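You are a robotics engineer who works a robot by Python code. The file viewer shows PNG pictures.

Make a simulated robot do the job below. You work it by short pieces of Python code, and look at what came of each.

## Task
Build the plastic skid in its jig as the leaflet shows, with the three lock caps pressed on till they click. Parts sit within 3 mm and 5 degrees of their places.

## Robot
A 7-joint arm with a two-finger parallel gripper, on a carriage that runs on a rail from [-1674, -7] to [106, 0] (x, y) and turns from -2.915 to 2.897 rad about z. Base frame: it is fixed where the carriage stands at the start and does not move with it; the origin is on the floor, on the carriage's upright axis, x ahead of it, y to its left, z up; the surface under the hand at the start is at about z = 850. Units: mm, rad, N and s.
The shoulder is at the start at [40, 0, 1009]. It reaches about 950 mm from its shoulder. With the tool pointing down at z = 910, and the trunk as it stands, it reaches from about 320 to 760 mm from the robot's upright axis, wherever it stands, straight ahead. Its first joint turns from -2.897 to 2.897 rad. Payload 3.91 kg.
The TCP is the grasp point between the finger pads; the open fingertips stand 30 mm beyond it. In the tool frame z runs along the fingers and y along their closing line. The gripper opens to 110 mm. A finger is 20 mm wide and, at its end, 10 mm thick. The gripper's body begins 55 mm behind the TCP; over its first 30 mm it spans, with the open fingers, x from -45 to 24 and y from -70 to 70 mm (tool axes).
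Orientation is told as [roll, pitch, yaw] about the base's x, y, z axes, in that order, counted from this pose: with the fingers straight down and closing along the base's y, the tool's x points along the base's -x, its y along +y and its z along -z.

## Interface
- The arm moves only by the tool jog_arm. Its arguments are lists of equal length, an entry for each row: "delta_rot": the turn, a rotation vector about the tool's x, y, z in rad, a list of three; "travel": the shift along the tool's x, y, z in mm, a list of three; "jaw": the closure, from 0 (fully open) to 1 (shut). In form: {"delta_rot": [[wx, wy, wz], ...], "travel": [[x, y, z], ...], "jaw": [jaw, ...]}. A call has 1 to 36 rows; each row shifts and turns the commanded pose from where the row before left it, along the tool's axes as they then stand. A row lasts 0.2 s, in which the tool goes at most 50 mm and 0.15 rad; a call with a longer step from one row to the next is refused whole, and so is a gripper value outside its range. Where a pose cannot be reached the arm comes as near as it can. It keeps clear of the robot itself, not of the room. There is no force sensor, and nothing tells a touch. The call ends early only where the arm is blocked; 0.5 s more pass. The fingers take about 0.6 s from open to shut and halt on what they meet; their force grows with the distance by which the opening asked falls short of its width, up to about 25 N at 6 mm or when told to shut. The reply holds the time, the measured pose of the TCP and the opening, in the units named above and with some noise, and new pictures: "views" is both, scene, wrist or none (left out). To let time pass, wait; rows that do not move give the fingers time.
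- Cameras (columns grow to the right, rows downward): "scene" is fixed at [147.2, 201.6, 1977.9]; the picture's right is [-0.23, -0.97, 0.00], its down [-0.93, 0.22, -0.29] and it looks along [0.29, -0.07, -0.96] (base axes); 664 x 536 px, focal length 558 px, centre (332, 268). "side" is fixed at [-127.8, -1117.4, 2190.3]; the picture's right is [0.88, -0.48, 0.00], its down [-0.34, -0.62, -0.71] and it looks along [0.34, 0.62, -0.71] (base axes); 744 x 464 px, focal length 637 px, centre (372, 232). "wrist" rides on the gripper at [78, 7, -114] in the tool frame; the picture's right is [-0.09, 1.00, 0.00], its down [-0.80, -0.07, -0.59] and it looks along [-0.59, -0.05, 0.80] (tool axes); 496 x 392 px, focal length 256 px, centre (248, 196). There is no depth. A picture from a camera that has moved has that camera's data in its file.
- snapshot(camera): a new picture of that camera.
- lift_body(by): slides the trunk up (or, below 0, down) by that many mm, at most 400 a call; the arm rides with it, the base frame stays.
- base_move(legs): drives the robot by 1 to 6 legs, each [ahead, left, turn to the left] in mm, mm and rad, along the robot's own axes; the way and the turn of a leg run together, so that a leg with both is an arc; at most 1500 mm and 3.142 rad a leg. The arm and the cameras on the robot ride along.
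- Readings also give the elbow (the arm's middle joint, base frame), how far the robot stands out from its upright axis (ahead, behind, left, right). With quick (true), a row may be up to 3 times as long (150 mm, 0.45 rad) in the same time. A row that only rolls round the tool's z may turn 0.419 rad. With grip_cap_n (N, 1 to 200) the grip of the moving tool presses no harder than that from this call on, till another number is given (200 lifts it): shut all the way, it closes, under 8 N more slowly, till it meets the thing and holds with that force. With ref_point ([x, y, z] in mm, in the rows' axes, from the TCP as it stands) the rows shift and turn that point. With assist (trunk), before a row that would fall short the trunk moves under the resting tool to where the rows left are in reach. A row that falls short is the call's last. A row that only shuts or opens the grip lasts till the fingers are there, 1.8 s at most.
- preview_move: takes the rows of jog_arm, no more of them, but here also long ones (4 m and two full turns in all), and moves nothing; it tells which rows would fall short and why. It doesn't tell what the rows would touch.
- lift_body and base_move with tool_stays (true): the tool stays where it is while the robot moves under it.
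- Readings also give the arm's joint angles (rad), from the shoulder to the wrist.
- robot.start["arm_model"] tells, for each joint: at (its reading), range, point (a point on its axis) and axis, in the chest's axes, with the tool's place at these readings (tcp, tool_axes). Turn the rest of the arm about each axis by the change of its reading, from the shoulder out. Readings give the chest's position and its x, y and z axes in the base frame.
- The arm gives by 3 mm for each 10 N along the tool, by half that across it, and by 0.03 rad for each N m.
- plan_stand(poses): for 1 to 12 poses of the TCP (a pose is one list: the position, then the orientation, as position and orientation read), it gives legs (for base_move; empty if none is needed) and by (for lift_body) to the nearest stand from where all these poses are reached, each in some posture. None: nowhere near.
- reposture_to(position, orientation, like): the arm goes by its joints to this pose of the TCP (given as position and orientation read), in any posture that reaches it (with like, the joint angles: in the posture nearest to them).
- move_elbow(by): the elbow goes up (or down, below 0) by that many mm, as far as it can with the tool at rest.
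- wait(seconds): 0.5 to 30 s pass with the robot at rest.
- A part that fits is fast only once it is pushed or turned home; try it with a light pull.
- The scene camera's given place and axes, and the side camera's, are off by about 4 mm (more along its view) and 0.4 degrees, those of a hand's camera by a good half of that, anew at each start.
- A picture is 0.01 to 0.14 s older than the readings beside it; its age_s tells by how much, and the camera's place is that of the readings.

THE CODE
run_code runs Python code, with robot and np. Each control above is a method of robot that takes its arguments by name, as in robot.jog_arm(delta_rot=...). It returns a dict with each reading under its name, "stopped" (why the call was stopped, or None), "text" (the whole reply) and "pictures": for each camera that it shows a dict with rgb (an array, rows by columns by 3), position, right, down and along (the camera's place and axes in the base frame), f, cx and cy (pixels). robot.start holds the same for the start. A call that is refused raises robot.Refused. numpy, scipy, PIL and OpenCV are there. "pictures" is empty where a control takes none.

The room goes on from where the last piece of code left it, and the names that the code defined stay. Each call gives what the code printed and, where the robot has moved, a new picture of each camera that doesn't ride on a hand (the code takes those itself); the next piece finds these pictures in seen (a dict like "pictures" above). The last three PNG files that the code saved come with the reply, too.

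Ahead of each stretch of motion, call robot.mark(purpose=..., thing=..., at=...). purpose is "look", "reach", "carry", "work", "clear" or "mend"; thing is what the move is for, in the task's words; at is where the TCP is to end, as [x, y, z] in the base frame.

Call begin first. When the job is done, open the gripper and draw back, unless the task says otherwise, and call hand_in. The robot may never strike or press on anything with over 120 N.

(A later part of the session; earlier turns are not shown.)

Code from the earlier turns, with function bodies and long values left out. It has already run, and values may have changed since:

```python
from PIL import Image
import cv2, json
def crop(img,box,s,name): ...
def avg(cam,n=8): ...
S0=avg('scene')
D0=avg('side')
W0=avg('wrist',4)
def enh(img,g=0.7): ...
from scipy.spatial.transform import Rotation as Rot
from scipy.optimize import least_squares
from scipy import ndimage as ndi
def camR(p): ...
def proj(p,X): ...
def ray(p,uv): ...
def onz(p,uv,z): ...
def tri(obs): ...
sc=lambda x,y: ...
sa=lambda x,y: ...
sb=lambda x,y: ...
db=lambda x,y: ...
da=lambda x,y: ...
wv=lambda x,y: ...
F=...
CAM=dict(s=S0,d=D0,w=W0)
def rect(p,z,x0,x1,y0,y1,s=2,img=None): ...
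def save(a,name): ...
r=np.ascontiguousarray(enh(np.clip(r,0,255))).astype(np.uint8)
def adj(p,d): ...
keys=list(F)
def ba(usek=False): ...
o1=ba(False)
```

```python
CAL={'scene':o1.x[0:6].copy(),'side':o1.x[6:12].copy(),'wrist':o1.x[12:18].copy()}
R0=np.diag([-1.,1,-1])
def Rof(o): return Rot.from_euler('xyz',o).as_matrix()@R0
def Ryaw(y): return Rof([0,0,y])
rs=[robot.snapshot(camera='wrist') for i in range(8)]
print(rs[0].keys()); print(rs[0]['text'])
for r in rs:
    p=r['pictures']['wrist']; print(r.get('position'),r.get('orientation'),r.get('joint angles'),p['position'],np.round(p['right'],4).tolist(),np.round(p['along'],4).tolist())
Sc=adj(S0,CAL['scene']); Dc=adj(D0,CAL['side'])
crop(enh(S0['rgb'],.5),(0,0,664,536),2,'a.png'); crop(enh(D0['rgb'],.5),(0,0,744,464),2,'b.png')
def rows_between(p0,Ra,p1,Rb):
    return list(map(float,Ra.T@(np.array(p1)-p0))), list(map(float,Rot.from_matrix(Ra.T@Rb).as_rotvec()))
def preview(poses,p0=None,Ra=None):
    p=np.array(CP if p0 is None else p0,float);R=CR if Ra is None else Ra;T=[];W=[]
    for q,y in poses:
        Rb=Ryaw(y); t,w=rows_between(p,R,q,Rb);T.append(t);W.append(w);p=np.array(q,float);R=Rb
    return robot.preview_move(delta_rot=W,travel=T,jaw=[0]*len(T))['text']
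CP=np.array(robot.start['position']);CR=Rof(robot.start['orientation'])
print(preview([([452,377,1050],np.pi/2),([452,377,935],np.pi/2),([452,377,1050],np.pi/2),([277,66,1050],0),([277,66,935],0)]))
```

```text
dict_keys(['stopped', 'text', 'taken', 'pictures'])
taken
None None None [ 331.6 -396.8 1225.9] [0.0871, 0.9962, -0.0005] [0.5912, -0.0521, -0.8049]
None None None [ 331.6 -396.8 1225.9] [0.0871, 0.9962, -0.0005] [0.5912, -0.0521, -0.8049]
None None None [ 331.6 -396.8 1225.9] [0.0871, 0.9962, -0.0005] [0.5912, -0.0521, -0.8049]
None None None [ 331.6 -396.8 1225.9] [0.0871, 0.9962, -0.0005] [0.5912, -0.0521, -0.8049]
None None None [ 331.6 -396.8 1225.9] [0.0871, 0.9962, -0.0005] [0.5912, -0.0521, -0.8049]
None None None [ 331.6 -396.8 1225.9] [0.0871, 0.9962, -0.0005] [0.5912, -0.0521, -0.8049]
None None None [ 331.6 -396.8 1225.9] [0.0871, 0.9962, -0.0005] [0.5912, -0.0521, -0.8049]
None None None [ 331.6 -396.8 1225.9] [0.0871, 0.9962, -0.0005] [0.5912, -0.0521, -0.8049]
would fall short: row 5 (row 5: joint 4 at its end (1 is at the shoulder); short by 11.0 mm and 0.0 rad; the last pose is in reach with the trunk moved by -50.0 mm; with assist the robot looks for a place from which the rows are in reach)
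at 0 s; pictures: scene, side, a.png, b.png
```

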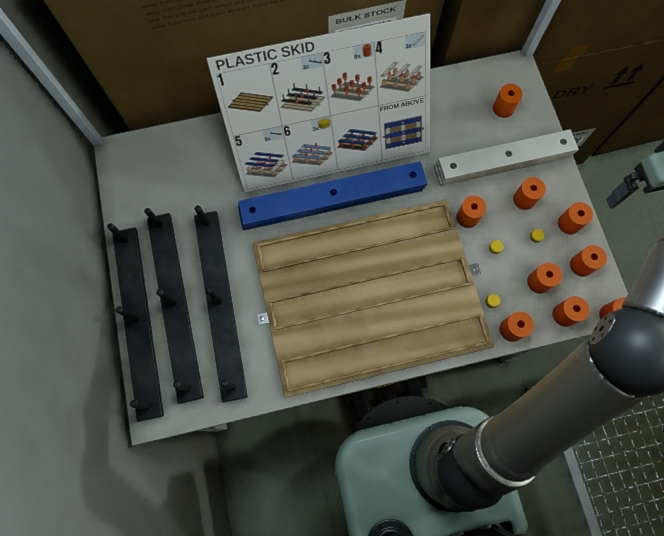

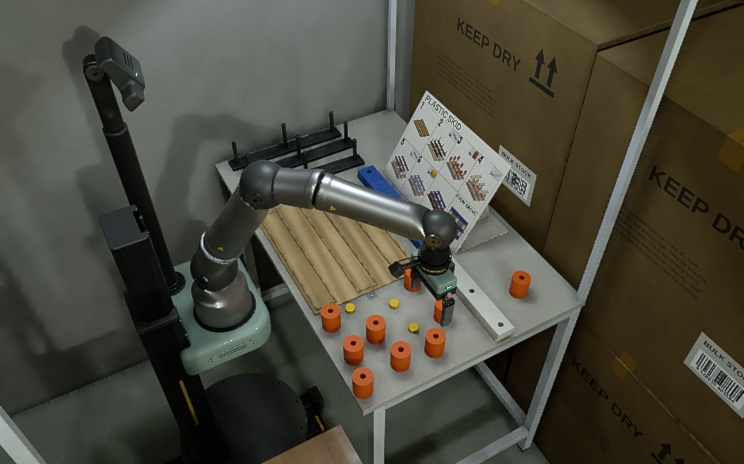

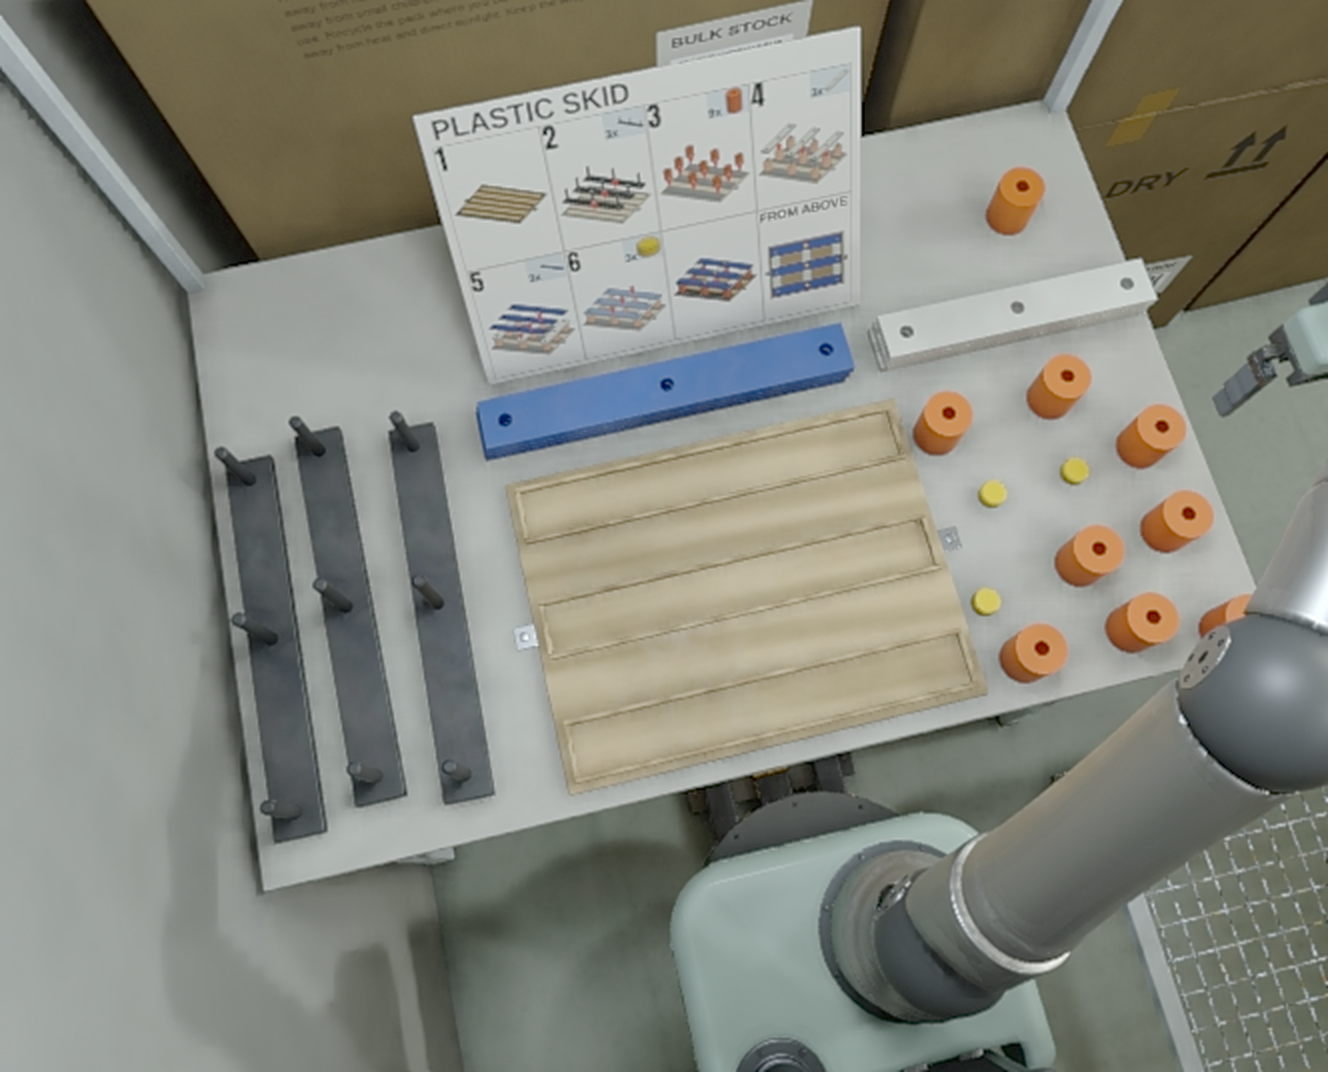

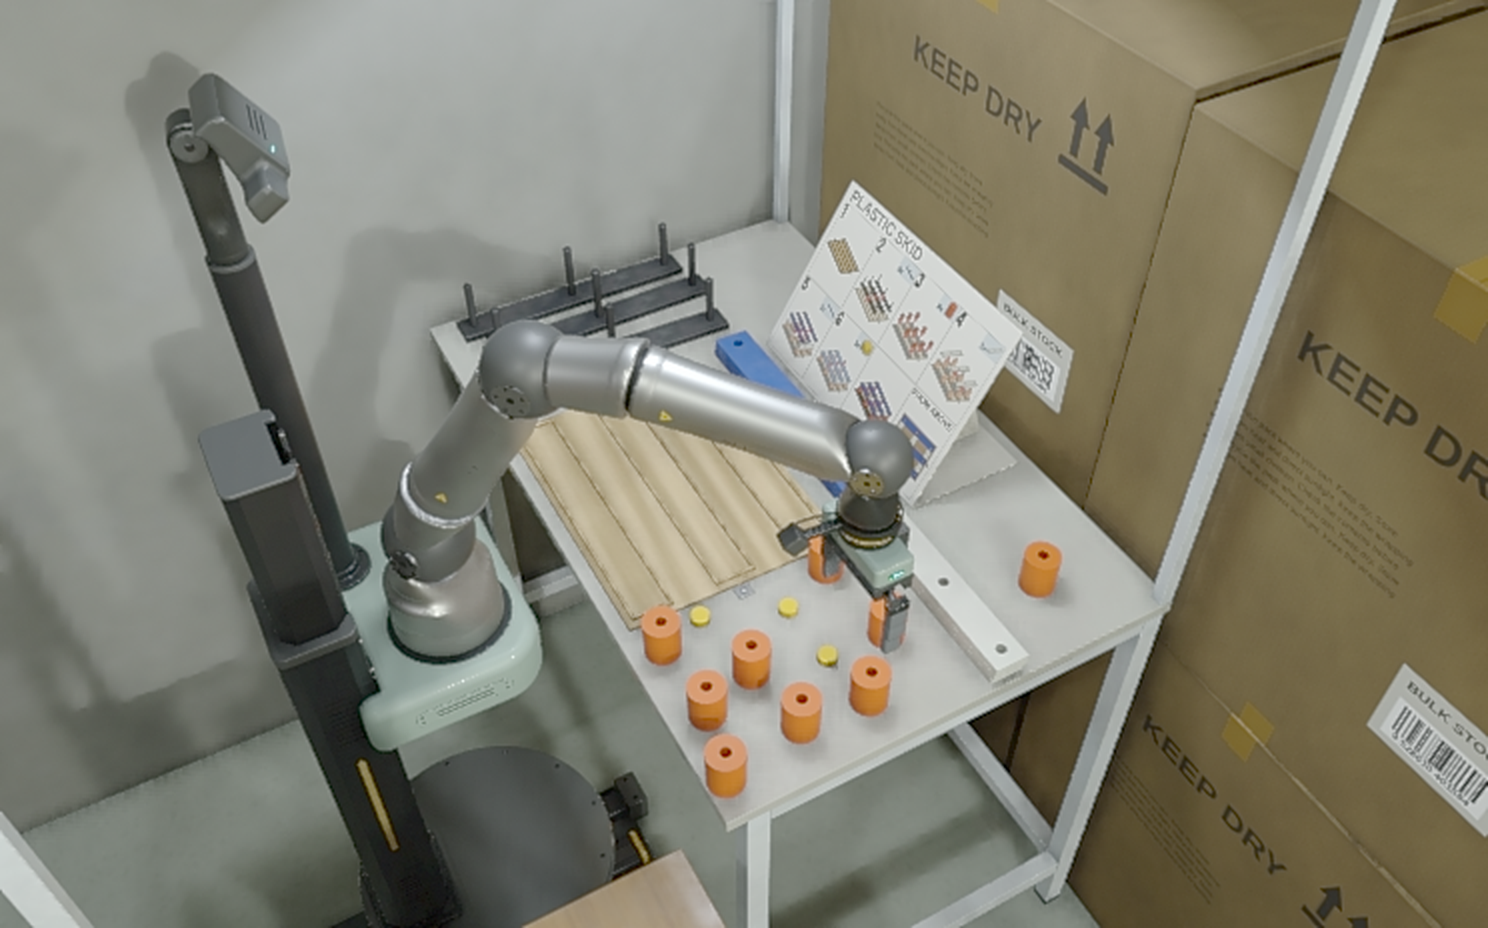

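```python
for uv in [(435,890),(448,980),(462,1060)]: print('wall s',onz(Sc,np.array(uv)/2,0))
for uv in [(30,830),(150,778),(290,722)]: print('wall d',onz(Dc,np.array(uv)/2,0))
for s,d in [((415,116),(853,181)),((861,28),(1023,335)),((490,381),(769,342)),((860,305),(914,505))]:
    print('leaflet',*tri([(Sc,np.array(s)/2),(Dc,np.array(d)/2)]))
AM=robot.start['arm_model']
def fk(q,chest):
    Rr=np.eye(3);t=np.zeros(3);pts=[]
    for i in range(7):
        a=np.array(AM['axis'][i]);a=a/np.linalg.norm(a);p=np.array(AM['point'][i])
        pts.append(Rr@p+t+chest)
        Ri=Rot.from_rotvec(a*(q[i]-AM['at'][i])).as_matrix()
        t=t+Rr@(p-Ri@p);Rr=Rr@Ri
    return Rr@np.array(AM['tcp'])+t+chest, Rr@np.array(AM['tool_axes']).T, pts
RG=np.array(AM['range'])
def ik(p,R,chest,q0=None):
    az=np.arctan2(p[1]-chest[1],p[0]-chest[0]-40)
    q0=np.array([-az,.4,0,1.3,0,1.4,0.]) if q0 is None else np.array(q0)
    def r(q):
        a,b,_=fk(q,chest); return np.r_[a-p,200*Rot.from_matrix(b@R.T).as_rotvec(),0.5*q[2]]
    o=least_squares(r,np.clip(q0,RG[:,0]+1e-3,RG[:,1]-1e-3),bounds=(RG[:,0],RG[:,1])); return o.x,np.linalg.norm(o.fun[:3])
for dz in (0,-60,-100,-150):
    ch=np.array([0,0,1008+dz]); print('dz',dz)
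    for p,y in [([277,66,935],0),([277,66,925],0),([277,-109,925],0),([757,-333,915],-.4),([757,-333,1000],-.4),([453,547,1060],1.57),([627,-292,905],1.57),([263,-189,915],0),([328,-168,882],0)]:
        q,e=ik(np.array(p),Ryaw(y),ch); print(p,y,q,round(e,1))
print(robot.plan_stand(poses=[[277,66,925,0,0,0],[757,-333,915,0,0,-.4],[453,547,935,0,0,1.57]])['text'])
```

```text
wall s [202.11 602.14   0.  ]
wall s [ 57.32 605.09   0.  ]
wall s [-67.13 603.73   0.  ]
wall d [-723.37  596.73    0.  ]
wall d [-503.41  603.31    0.  ]
wall d [-230.7   600.43    0.  ]
leaflet [ 831.28  281.99 1118.06] [array([0. , 0.2]), array([ 0.1, -0.1])]
leaflet [ 834.27 -137.   1113.55] [array([0. , 0.1]), array([ 0., -0.])]
leaflet [686.83 281.55 857.25] [array([-0. , -0.2]), array([-0.1,  0.1])]
leaflet [ 686.25 -136.66  856.53] [array([-0.1, -1.4]), array([-0.9,  0.6])]
dz 0
[277, 66, 935] 0 [ 0.21 -0.15  0.45  2.57  0.1   0.72  0.16] 2.3
[277, 66, 925] 0 [ 1.64 -1.47  1.13  2.57  1.12  1.72 -1.13] 4.7
[277, -109, 925] 0 [ 0.43 -0.08  0.    2.55 -0.    0.67 -0.43] 0.0
[757, -333, 915] -0.4 [ 0.46  1.33  0.23  0.2  -0.22  1.48 -0.01] 26.7
[757, -333, 1000] -0.4 [ 0.46  1.22  0.22  0.2  -0.21  1.54 -0.01] 34.8
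[453, 547, 1060] 1.57 [-0.92  0.94  0.    0.56 -0.    1.64 -0.65] 0.0
[627, -292, 905] 1.57 [ 0.46  0.86  0.    1.14 -0.    1.14 -2.03] 0.0
[263, -189, 915] 0 [ 0.7   0.03  0.    2.48 -0.    0.64 -0.7 ] 0.0
[328, -168, 882] 0 [ 0.53  0.2   0.    2.39 -0.    0.55 -0.53] 0.0
dz -60
[277, 66, 935] 0 [-0.27 -0.27 -0.    2.48 -0.    0.93  0.27] 0.0
[277, 66, 925] 0 [-0.27 -0.25 -0.    2.5  -0.    0.9   0.27] 0.0
[277, -109, 925] 0 [ 0.43 -0.21  0.    2.46 -0.    0.89 -0.43] 0.0
[757, -333, 915] -0.4 [ 0.46  1.25  0.22  0.2  -0.22  1.52 -0.01] 32.0
[757, -333, 1000] -0.4 [ 0.45  1.15  0.16  0.2  -0.15  1.57 -0.02] 43.3
[453, 547, 1060] 1.57 [-0.9   1.04  0.19  0.2  -0.18  1.88 -0.63] 6.0
[627, -292, 905] 1.57 [ 0.46  0.81  0.    1.07 -0.    1.26 -2.03] 0.0
[263, -189, 915] 0 [ 0.7  -0.11  0.    2.4  -0.    0.85 -0.7 ] 0.0
[328, -168, 882] 0 [ 0.53  0.06  0.    2.33 -0.    0.75 -0.53] 0.0
dz -100
[277, 66, 935] 0 [-0.27 -0.33 -0.    2.4  -0.    1.07  0.27] 0.0
[277, 66, 925] 0 [-0.27 -0.32 -0.    2.42 -0.    1.04  0.27] 0.0
[277, -109, 925] 0 [ 0.43 -0.27  0.    2.39 -0.    1.03 -0.43] 0.0
[757, -333, 915] -0.4 [ 0.45  1.2   0.13  0.2  -0.13  1.55 -0.02] 36.8
[757, -333, 1000] -0.4 [ 0.45  1.1   0.14  0.2  -0.13  1.59 -0.02] 50.0
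[453, 547, 1060] 1.57 [-0.9   0.99  0.2   0.2  -0.19  1.88 -0.62] 15.5
[627, -292, 905] 1.57 [ 0.46  0.79  0.    1.   -0.    1.36 -2.03] 0.0
[263, -189, 915] 0 [ 0.7  -0.17  0.    2.33 -0.    0.98 -0.7 ] 0.0
[328, -168, 882] 0 [ 0.53 -0.01  0.    2.28 -0.    0.88 -0.53] 0.0
dz -150
[277, 66, 935] 0 [-0.27 -0.38  0.    2.29 -0.    1.23  0.27] 0.0
[277, 66, 925] 0 [-0.27 -0.37  0.    2.32 -0.    1.2   0.27] 0.0
[277, -109, 925] 0 [ 0.43 -0.33  0.    2.28 -0.    1.19 -0.43] 0.0
[757, -333, 915] -0.4 [ 0.46  1.14  0.21  0.2  -0.2   1.58 -0.01] 44.1
[757, -333, 1000] -0.4 [ 0.45  1.04  0.15  0.2  -0.14  1.6  -0.02] 59.7
[453, 547, 1060] 1.57 [-0.9   0.92  0.25  0.2  -0.22  1.89 -0.62] 28.7
[627, -292, 905] 1.57 [ 0.46  0.78  0.    0.88 -0.    1.49 -2.03] 0.0
[263, -189, 915] 0 [ 0.7  -0.23  0.    2.23 -0.    1.14 -0.7 ] 0.0
[328, -168, 882] 0 [ 0.53 -0.09  0.    2.2  -0.    1.03 -0.53] 0.0
legs: None
by: None
at 0 s; pictures: scene, side
```

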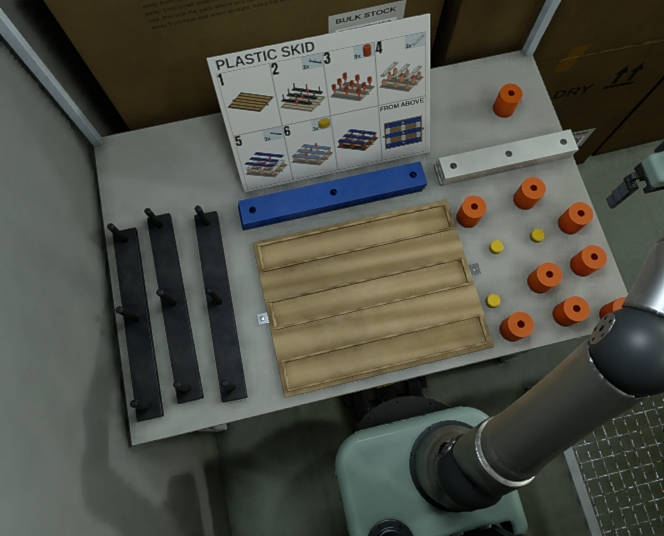

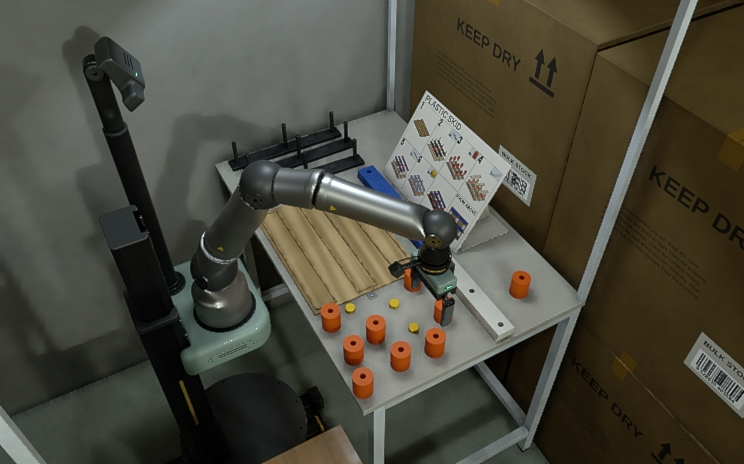

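```python
import matplotlib; matplotlib.use('Agg'); import matplotlib.pyplot as plt
Wc=adj(W0,CAL['wrist'])
fig,ax=plt.subplots(4,1,figsize=(18,14))
for (y0,y1) in [(200,250),(40,90),(-120,-70)]:
    r=rect(Sc,854,220,590,y0,y1,4).mean((1,2)); ax[0].plot(590-(np.arange(len(r))+.5)/4,r,label=str(y0))
ax[0].legend(); ax[0].set_xticks(np.arange(220,590,10)); ax[0].grid()
for (y0,y1) in [(-40,0),(-120,-70)]:
    r=rect(Dc,854,220,590,y0,y1,4).mean((1,2)); ax[1].plot(590-(np.arange(len(r))+.5)/4,r,label=str(y0))
ax[1].legend(); ax[1].set_xticks(np.arange(220,590,10)); ax[1].grid()
for x in (277,402,527):
    r=rect(Sc,854,x-15,x+15,-170,310,4).mean((0,2)); yy=310-(np.arange(len(r))+.5)/4
    m=yy>250; ax[2].plot(yy[m],r[m],label=str(x)); m=yy<-110; ax[3].plot(yy[m],r[m],label=str(x))
    r=rect(Dc,854,x-15,x+15,-170,310,4).mean((0,2)); ax[3].plot(yy[m],r[m],'--')
    if x>300:
        r=rect(Wc,854,x-15,x+15,-170,310,4).mean((0,2)); ax[3].plot(yy[m],r[m],':')
ax[2].grid();ax[3].grid();ax[2].legend();ax[2].set_xticks(np.arange(250,310,2));ax[3].set_xticks(np.arange(-170,-110,2))
plt.tight_layout();plt.savefig('a.png',dpi=90);plt.close()
crop(W0['rgb'],(400,0,496,180),8,'b.png')
crop(enh(W0['rgb'],.5),(40,120,460,300),4,'c.png')
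```

```text
Traceback (most recent call last):
  File "code8", line 2, in <module>
    import matplotlib; matplotlib.use('Agg'); import matplotlib.pyplot as plt
    ^^^^^^^^^^^^^^^^^
ModuleNotFoundError: No module named 'matplotlib'
at 0 s; pictures: none, as the robot has not moved
```

```python
def plot(curves,xr,step,W=1700,H=300):
    im=np.full((H,W,3),255,np.uint8)
    lo=min(c[1].min() for c in curves);hi=max(c[1].max() for c in curves)
    fx=lambda x:(np.asarray(x)-xr[0])/(xr[1]-xr[0])*W
    for x in np.arange(np.ceil(xr[0]/step)*step,xr[1],step):
        cv2.line(im,(int(fx(x)),0),(int(fx(x)),H),(210,210,210),1);cv2.putText(im,'%g'%x,(int(fx(x))-12,H-4),0,.4,(0,0,0))
    cols=[(255,0,0),(0,150,0),(0,0,255),(200,0,200),(0,170,170),(170,170,0),(0,0,0),(255,120,0)]
    for i,(x,y) in enumerate(curves):
        pts=np.stack([fx(x),H-20-(y-lo)/(hi-lo+1e-9)*(H-30)],1)
        cv2.polylines(im,[np.round(pts*8).astype(np.int32)],False,cols[i%8],1,cv2.LINE_AA,3)
    return im
Wc=adj(W0,CAL['wrist'])
def px(p,y0,y1,z=854,x0=220,x1=590):
    r=rect(p,z,x0,x1,y0,y1,4).mean((1,2)); return x1-(np.arange(len(r))+.5)/4,r
def py(p,x0,x1,y0,y1,z=854):
    r=rect(p,z,x0,x1,y0,y1,4).mean((0,2)); return y1-(np.arange(len(r))+.5)/4,r
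ims=[plot([px(Sc,*a) for a in [(200,250),(40,90),(-120,-70)]],(220,590),10),
plot([px(Dc,*a) for a in [(-40,0),(-120,-70)]]+[px(Wc,-125,-105,x0=375)],(220,590),10),
plot([py(Sc,x-15,x+15,250,310) for x in (277,402,527)],(250,310),2),
plot([py(Sc,x-15,x+15,-170,-110) for x in (277,402,527)]+[py(Wc,x-12,x+12,-170,-110) for x in (402,527)]+[py(Dc,387,417,-170,-110)],(-170,-110),2)]
save(np.vstack(ims),'a.png')
crop(W0['rgb'],(400,0,496,180),7,'b.png')
crop(enh(W0['rgb'],.5),(40,120,460,300),4,'c.png')
```

```text
at 0 s; pictures: a.png, b.png, c.png
```

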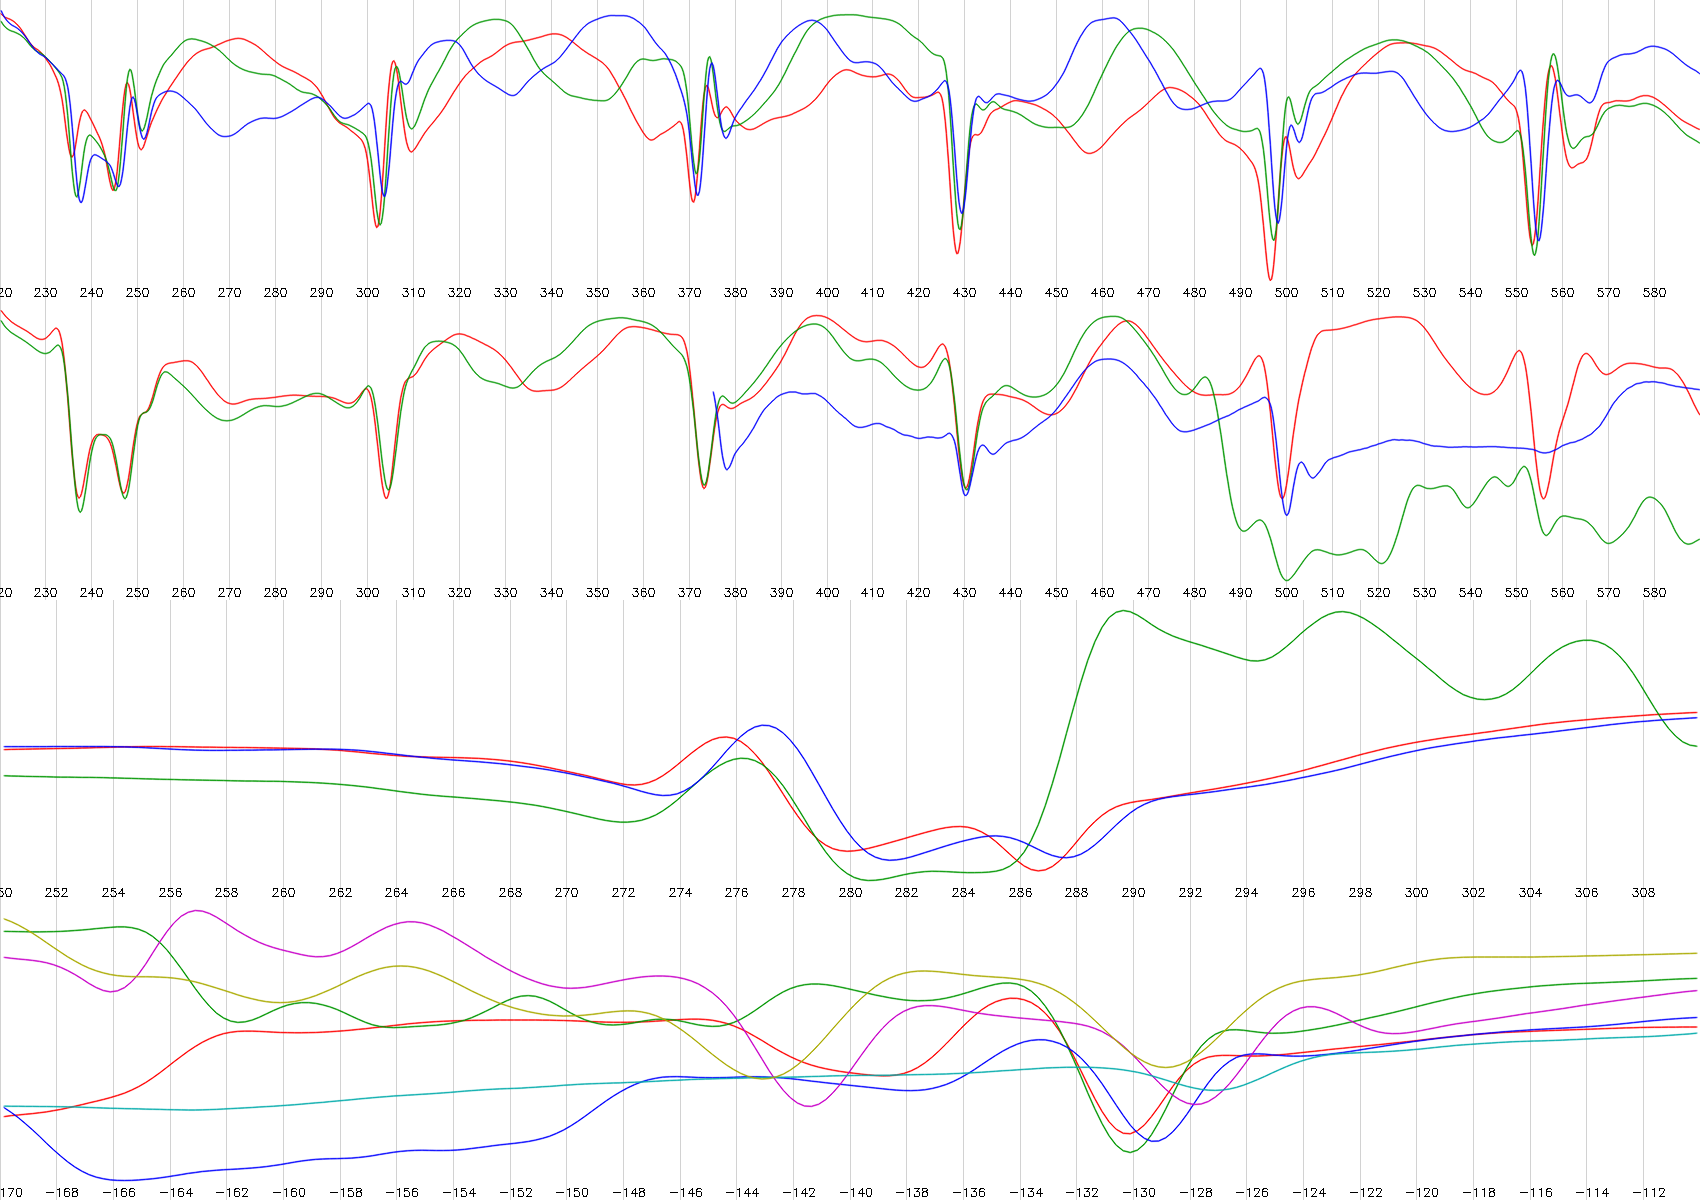

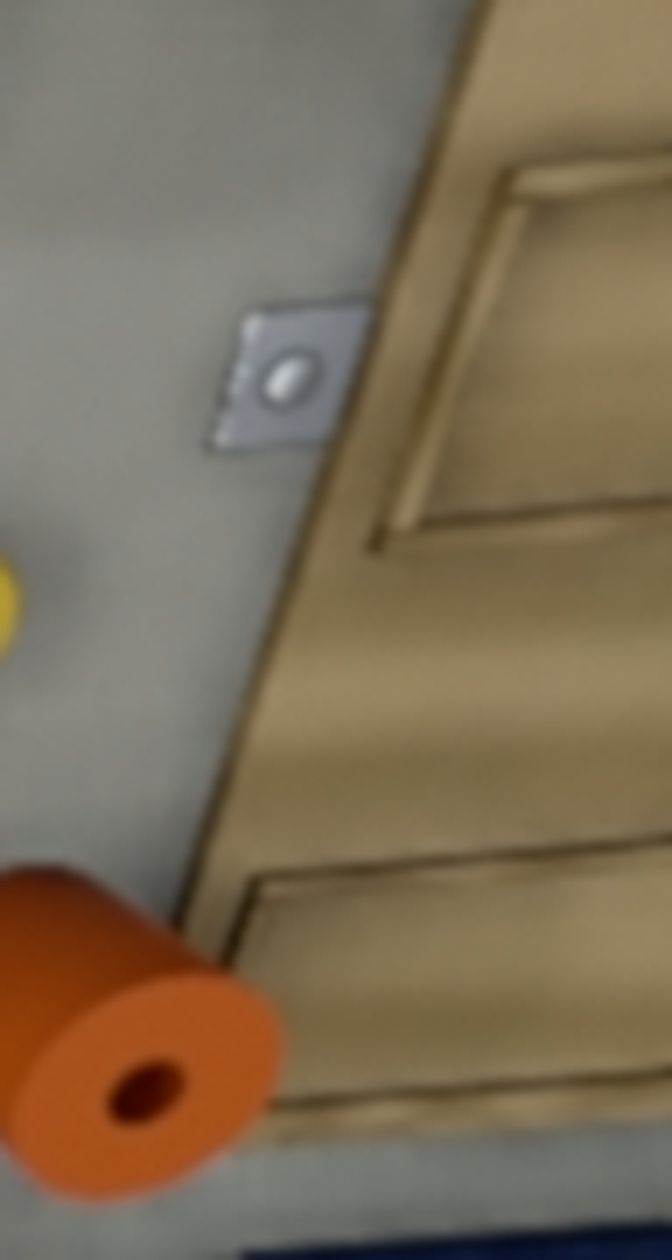

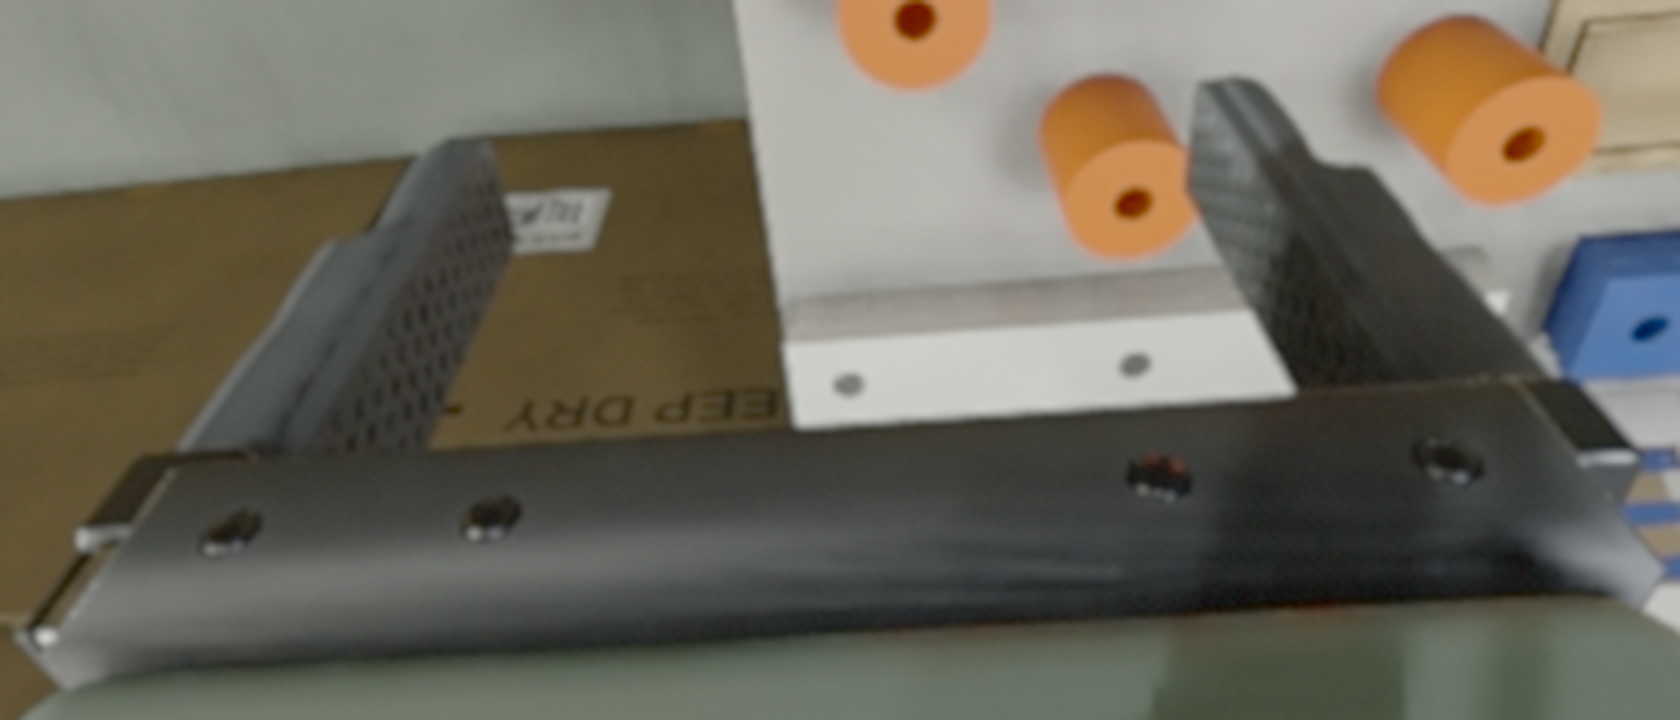

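```python
LOG=[]; VIEWS={}
Rtc=camR(W0)@Rof([0,0,0.0])   # camera axes (rows) in tool axes
Ttc=np.array([78.,7,-114])
def toolpose(p):
    R=camR(p).T@Rtc; return np.array(p['position'])-R@Ttc,R
def eul(R): return Rot.from_matrix(R@R0.T).as_euler('xyz')
def jw(w): return float(np.clip(1-w/110.,0,1))
# state vector: x,y,z,roll,pitch,yaw,opening
CMD=np.r_[410.0,-404.0,1111.0,0,0,0,110.]
def plan(wps,rad=40,v=230.,acc=500.,w=0.7,vend=None,start=None):
    pts=[np.array(CMD if start is None else start,float)]+[np.array(q,float) for q in wps]
    n=len(pts); rads=[rad]*n if np.isscalar(rad) else [0]+list(rad)+[0]
    dense=[pts[0]]
    def line(a,b):
        m=max(2,int(np.linalg.norm((b-a)[:3])/1.0)+2,int(np.abs((b-a)[3:6]).max()/.004))
        for t in np.linspace(0,1,m)[1:]: dense.append(a+(b-a)*t)
    cur=pts[0]
    for i in range(1,n-1):
        a,b,c=pts[i-1:i+2]; la=np.linalg.norm((b-a)[:3]); lc=np.linalg.norm((c-b)[:3])
        ra=min(rads[i],la*(.5 if i>1 else .9)); rc=min(rads[i],lc*(.5 if i<n-2 else .9))
        p=b+(a-b)*ra/max(la,1e-6); q=b+(c-b)*rc/max(lc,1e-6); line(cur,p)
        for t in np.linspace(0,1,int(ra+rc)+3)[1:]: dense.append((1-t)**2*p+2*t*(1-t)*b+t*t*q)
        cur=q
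    line(cur,pts[-1]); D=np.array(dense)
    ds=np.maximum(np.linalg.norm(np.diff(D[:,:3],axis=0),axis=1),np.linalg.norm(np.diff(D[:,3:6],axis=0),axis=1)*v/w)+1e-6
    s=np.r_[0,np.cumsum(ds)]
    vm=np.full(len(D),v); vm[0]=20; vm[-1]=15
    # slow down in bends
    if len(D)>6:
        t=np.diff(D[:,:3],axis=0); ln=np.linalg.norm(t,axis=1)+1e-9; t=t/ln[:,None]
        k=np.linalg.norm(np.diff(t,axis=0),axis=1)/(0.5*(ds[1:]+ds[:-1])); k[(ln[1:]<1e-3)|(ln[:-1]<1e-3)]=0
        vm[1:-1]=np.minimum(vm[1:-1],np.maximum(40,np.sqrt(700/(k+1e-9))))
    if vend is not None: vm[s>s[-1]-vend[0]]=np.minimum(vm[s>s[-1]-vend[0]],vend[1])
    for i in range(1,len(D)): vm[i]=min(vm[i],np.sqrt(vm[i-1]**2+2*acc*ds[i-1]))
    for i in range(len(D)-2,-1,-1): vm[i]=min(vm[i],np.sqrt(vm[i+1]**2+2*acc*ds[i]))
    T=np.r_[0,np.cumsum(ds/(0.5*(vm[1:]+vm[:-1])))]
    N=max(1,int(np.ceil(T[-1]/0.2))); tt=np.linspace(0,T[-1],N+1)[1:]
    return np.stack([np.interp(tt,T,D[:,j]) for j in range(7)],1)
def torows(Q,start=None):
    p=np.array(CMD if start is None else start);T=[];W=[];J=[]
    for q in Q:
        t,w=rows_between(p[:3],Rof(p[3:6]),q[:3],Rof(q[3:6]));T.append(t);W.append(w);J.append(jw(q[6]));p=q
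    return dict(delta_rot=W,travel=T,jaw=J)
def send(Q,check=True,**kw):
    global CMD,LAST
    Q=np.array(Q,float); assert len(Q)<=36,len(Q)
    rows=torows(Q)
    if check:
        t=robot.preview_move(**rows)['text']
        if 'would fall short' in t and 'none' not in t.lower()[:30]: print('PREVIEW',t); raise RuntimeError('short')
    r=robot.jog_arm(**rows,views='wrist',**kw); LAST=r; CMD=Q[-1].copy()
    p=r['pictures']['wrist']; tp,tR=toolpose(p)
    LOG.append((CMD.copy(),r['position'],r['orientation'],p['position'],camR(p)))
    print('rows',len(Q),'stopped',r['stopped'],'t',r['clock'],'width',r['gripper_width'],'q',np.round(r['joint angles'],2))
    print(' cmd',CMD[:3],CMD[3:6]*1000,'| read',np.array(r['position']),np.array(r['orientation'])*1000,'| cam',tp,eul(tR)*1000)
    if r['stopped']: print(r['text'])
    return r
def look(name,n=3,cams=('wrist',)):
    VIEWS[name]={c:avg(c,n) for c in cams}; return VIEWS[name]
VIEWS['start']=dict(scene=S0,side=D0,wrist=W0)
robot.mark(purpose='reach',thing='first runner (black), by its middle pin',at=[452,377.4,936])
r=robot.lift_body(by=-60); print(r['text'])
p=avg('wrist',3); VIEWS['low']=dict(wrist=p); tp,tR=toolpose(p); print(tp,eul(tR)*1000)
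CMD[2]-=60
y2=np.pi/2-0.0196
Q=plan([[452,377.4,1045,0,0,y2,44],[452,377.4,1000,0,0,y2,44]],rad=40)
print(len(Q),robot.preview_move(**torows(Q))['text'])
```

```text
clock: 1.3
position: [409.7, -404.6, 1050.8]
orientation: [0.0, 0.0, 0.0]
gripper_width: 109.8
joint angles: [0.939, 0.417, 0.159, 1.332, -0.065, 1.398, -0.782]
elbow: [156.4, -147.0, 1281.3]
trunk travel left (down, up): [-394.0, 196.0]
robot x, y, heading: [2.1, 1.6, -0.001]
stands out: [465.0, 1885.0, 243.0, 475.0]
chest position: [0.2, 1.0, 947.5]
chest axes: [[1.0, 0.0, 0.0], [0.0, 1.0, 0.0], [0.0, 0.0, 1.0]]
[ 409.85 -403.19 1052.69] [-0.51 -2.35 -3.01]
20 every row is in reach
at 1 s; pictures: scene, side
```

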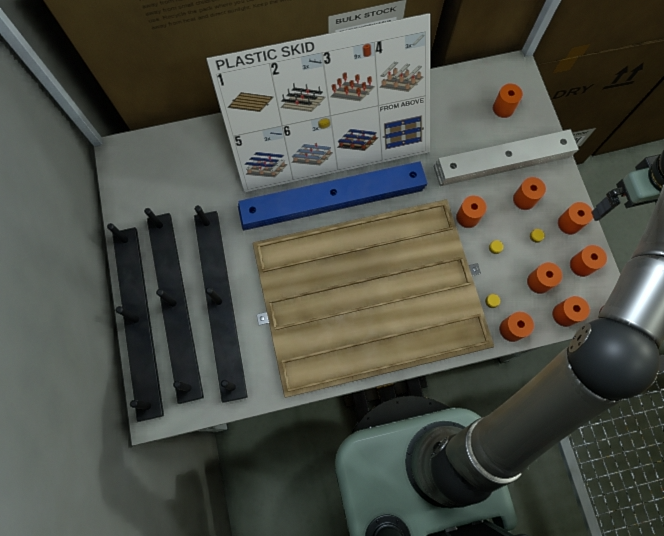

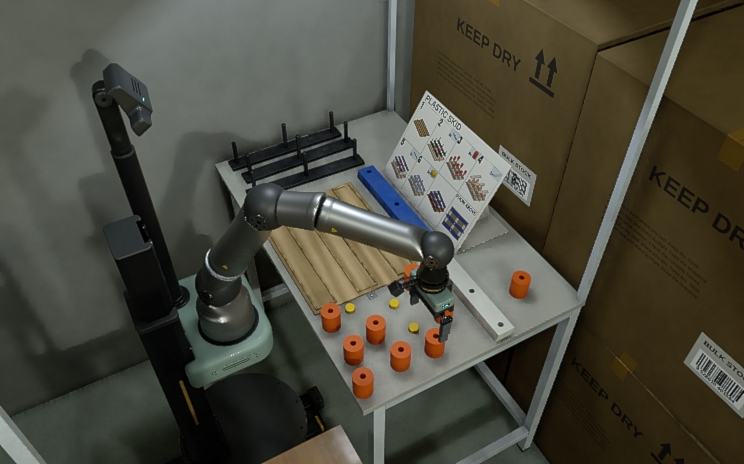

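```python
r=send(Q)
V=look('r2_hover',4,('wrist','scene','side'))
print(V['wrist']['position'],r['pictures']['wrist']['position'])
a,b,_=fk(r['joint angles'],np.array(r['chest position'])); print('fk',a,eul(b)*1000)
crop(enh(V['wrist']['rgb']),(0,0,496,300),3,'a.png')
```

```text
rows 20 stopped None t 5.9 width 43.9 q [-0.22  0.58  0.81  1.4  -0.42  1.34 -0.51]
 cmd [ 452.   377.4 1000. ] [   0.     0.  1551.2] | read [452.1 377.5 998.4] [   4.    1. 1555.] | cam [452.02 379.5  999.92] [   5.34    0.63 1552.4 ]
[ 444.2  301.7 1114. ] [ 444.2  301.7 1114. ]
fk [451.46 378.84 998.12] [   4.68    1.97 1555.13]
at 6 s; pictures: scene, side, a.png
```

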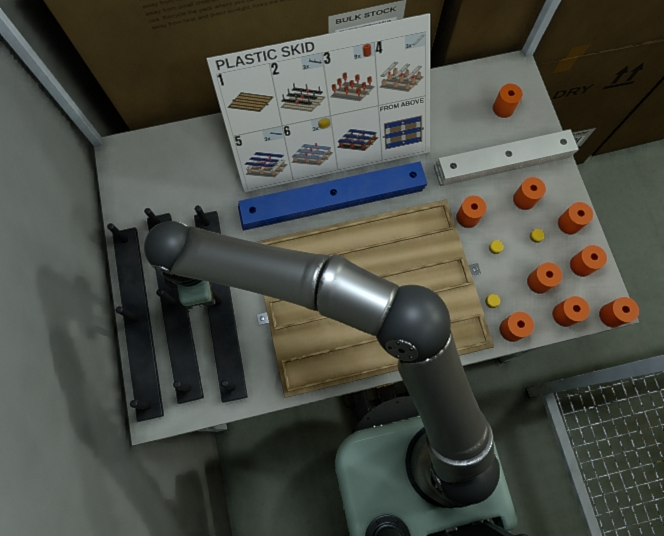

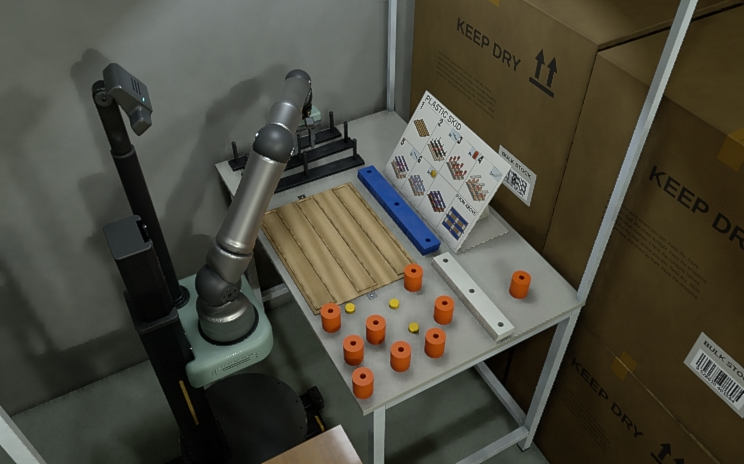

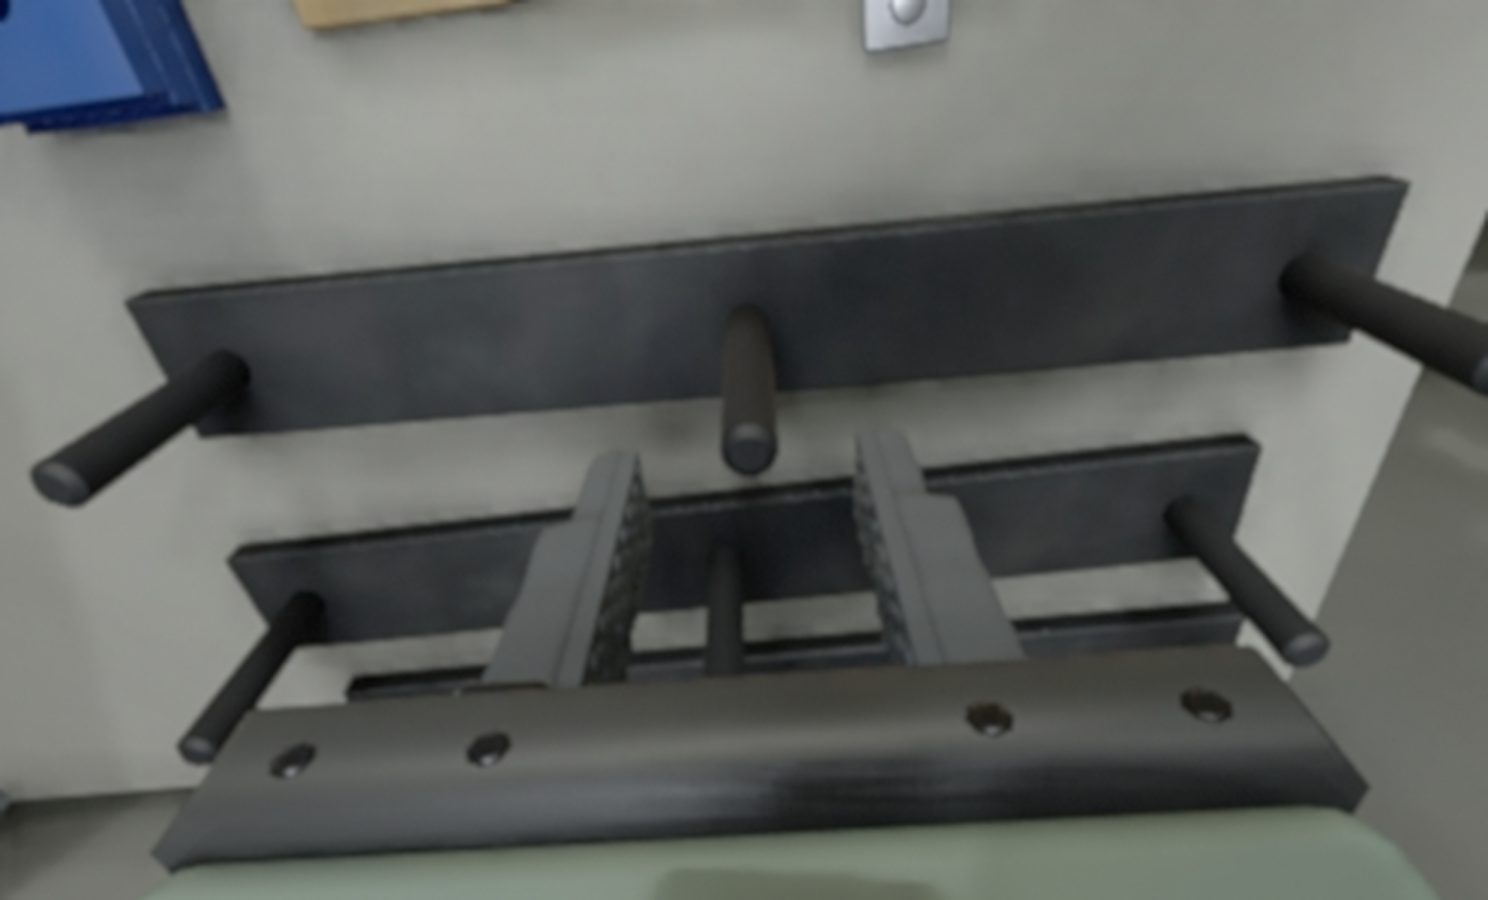

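```python
def meas(p,X,Tn,half=3.,pol=None,wt=None,sig=None):
    u=proj(p,X); t=proj(p,X+0.05*Tn)-u; t/=np.linalg.norm(t,axis=1)[:,None]+1e-12; n=np.stack([t[:,1],-t[:,0]],1)
    s=np.arange(-half-1,half+1.01,.25); img=p['rgb'].astype(np.float32); pr=0
    for a in (-.8,0,.8):
        g=u[:,None]+s[None,:,None]*n[:,None]+a*t[:,None]-.5
        pr=pr+np.stack([ndi.map_coordinates(img[...,c],[g[...,1],g[...,0]],order=3,mode='nearest',prefilter=True) for c in range(3)],-1)/3
    gr=ndi.gaussian_filter1d(pr,2.0,axis=1,order=1,mode='nearest')*4
    if wt is None: G=np.linalg.norm(gr,axis=2)
    else:
        G=gr@np.array(wt,float); G=np.abs(G) if pol is None else G*pol
    pk=(G[:,1:-1]>=G[:,:-2])&(G[:,1:-1]>G[:,2:])&(np.abs(s[1:-1])<=half)
    sc_=np.where(pk,G[:,1:-1]*np.exp(-.5*(s[1:-1]/(sig or half))**2),-1); i=sc_.argmax(1)+1; k=np.arange(len(X))
    a,b,c=G[k,i-1],G[k,i],G[k,i+1]; off=s[i]+.25*.5*(a-c)/(a-2*b+c-1e-9)
    H,W=img.shape[:2]; ok=(sc_.max(1)>0)&(u[:,0]>3)&(u[:,0]<W-3)&(u[:,1]>3)&(u[:,1]<H-3)
    return u+off[:,None]*n,n,np.where(ok,b,0)
def seg(a,b,n,t0=.03,t1=.97):
    a=np.array(a,float);b=np.array(b,float);t=np.linspace(t0,t1,n)[:,None];d=(b-a)/np.linalg.norm(b-a)
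    return a+(b-a)*t,np.tile(d,(n,1))
def circ(c,r,n=48,a0=0,a1=2*np.pi,R=np.eye(3)):
    a=a0+(a1-a0)*(np.arange(n)+.5)/n; z=np.zeros(n)
    return np.array(c)+r*np.stack([np.cos(a),np.sin(a),z],1)@R.T,np.stack([-np.sin(a),np.cos(a),z],1)@R.T
def cat(L): return np.vstack([l[0] for l in L]),np.vstack([l[1] for l in L])
def draw(p,pts,box=None,s=3,g=.7,pts2=None):
    H,W=p['rgb'].shape[:2]; box=box or (0,0,W,H); box=[int(b) for b in box]
    im=Image.fromarray(enh(p['rgb'],g).astype(np.uint8)).crop(box); im=np.array(im.resize((int(im.width*s),int(im.height*s)),Image.BICUBIC))
    for P_,col in ((pts,(0,255,0)),(pts2,(255,0,255))):
        if P_ is None: continue
        for u in np.reshape(P_,(-1,2)):
            q=(u-box[:2])*s-.5
            if np.all(np.abs(q)<1e4): cv2.circle(im,(int(q[0]*8),int(q[1]*8)),8,col,-1,cv2.LINE_AA,3)
    return im
def fit(views,model,x0,sig0,halves=(4,2.5,1.5),minG=4,wt=None,pol=None,mask=None,verbose=True):
    x=np.array(x0,float);x0=x.copy();sig0=np.array(sig0,float)
    for h in halves:
        M=[]
        for p in views:
            X,Tn=model(x,p); m,n,g=meas(p,X,Tn,h,pol,wt); ok=g>minG
            if mask is not None: ok&=mask(p,X)
            M.append((m,n,ok))
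        def res(v):
            return np.concatenate([(((proj(p,model(v,p)[0])-m)*n).sum(1)/.3)[ok] for p,(m,n,ok) in zip(views,M)])
        w=1.
        for it in range(4):
            o=least_squares(lambda d:np.r_[res(x0+d*sig0)*w,d],(x-x0)/sig0,method='lm' ,diff_step=None); x=x0+o.x*sig0
            r=res(x); w=1/np.sqrt(1+(r/(1.5 if h<3 else 3))**2)
    if verbose: print('  fit',x,'n',len(r),'med px',round(float(np.median(np.abs(r)))*.3,3))
    return x,M
def Rz(a): return Rot.from_rotvec([0,0,a]).as_matrix()
def pinsil(c,z0,z1,r,p,n=10,R=np.eye(3),o=np.zeros(3)):
    cam=(np.array(p['position'])-o)@R; d=cam[:2]-np.array(c[:2]); L=np.linalg.norm(d); a=np.arctan2(d[1],d[0]); b=np.arccos(min(r/L,1)); out=[]
    for sg in (1,-1):
        q=np.array(c[:2])+r*np.array([np.cos(a+sg*b),np.sin(a+sg*b)])
        X,T=seg([*q,z0],[*q,z1],n,0,1); out.append((X@R.T+o,sg*T@R.T))
    return cat(out)
def boxsil(L,Wd,z0,z1,p,R,o,nl=30,ns=6):
    cam=(np.array(p['position'])-o)@R; out=[]; cs=[(L/2,-Wd/2),(L/2,Wd/2),(-L/2,Wd/2),(-L/2,-Wd/2)]
    for i,(nx,ny) in enumerate([(1,0),(0,1),(-1,0),(0,-1)]):
        a,b=cs[i],cs[(i+1)%4]; front=(cam[0]-a[0])*nx+(cam[1]-a[1])*ny>0; z=z0 if front else z1
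        X,T=seg([*a,z],[*b,z],ns if nx else nl,*((.15,.85) if nx else (.03,.97))); out.append((X@R.T+o,T@R.T))
    return cat(out)
def runner_model(x,p):  # x,y,ztop,axis angle,L,W,thick,pitch,rpin
    R=Rz(x[3]);o=np.array([x[0],x[1],x[2]])
    return cat([boxsil(x[4],x[5],-x[6],0,p,R,o)]+[pinsil((k*x[7],0),25,78,x[8],p,8,R,o) for k in(-1,0,1)])
W1=adj(V['wrist'],CAL['wrist'])
for vs in ([W1],[Sc],[Sc,adj(VIEWS['low'].get('side',V['side']),CAL['side'])]):
    x,M=fit(vs,runner_model,[452,377.4,859.5,-.0196,400,50,10,175,6],[5,5,.01 if len(vs)==1 else 3,.02,5,3,.01,3,1])
    print(x[3])
x,M=fit([W1],runner_model,[452,377.4,859.5,-.0196,400,50,10,175,6],[5,5,5,.02,.01,3,3,.01,1]);print(x[3])
save(draw(W1,proj(W1,runner_model(x,W1)[0]),(0,0,496,200),3.4,pts2=M[0][0][M[0][2]]),'a.png')
for nm,uv,z in [('m',(749,450),954),('f',(60,484),943.5)]: print(nm,onz(W1,np.array(uv)/3,z))
```

```text
fit [450.81 379.07 859.5   -0.02 402.39  53.93  10.   171.64   6.4 ] n 96 med px 0.227
-0.02285616561416515
  fit [452.72 378.42 859.5   -0.02 400.27  49.9   10.   176.36   6.11] n 116 med px 0.101
-0.019591493958640255
  fit [452.13 378.09 861.47  -0.02 399.47  49.78  10.   175.71   6.19] n 219 med px 0.093
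-0.019500914138760907
  fit [450.87 380.55 860.86  -0.02 400.    50.01  28.08 175.     6.51] n 97 med px 0.202
-0.022982996139113913
m [451.53 380.8  954.  ]
f [625.67 376.29 943.5 ]
at 6 s; pictures: a.png
```

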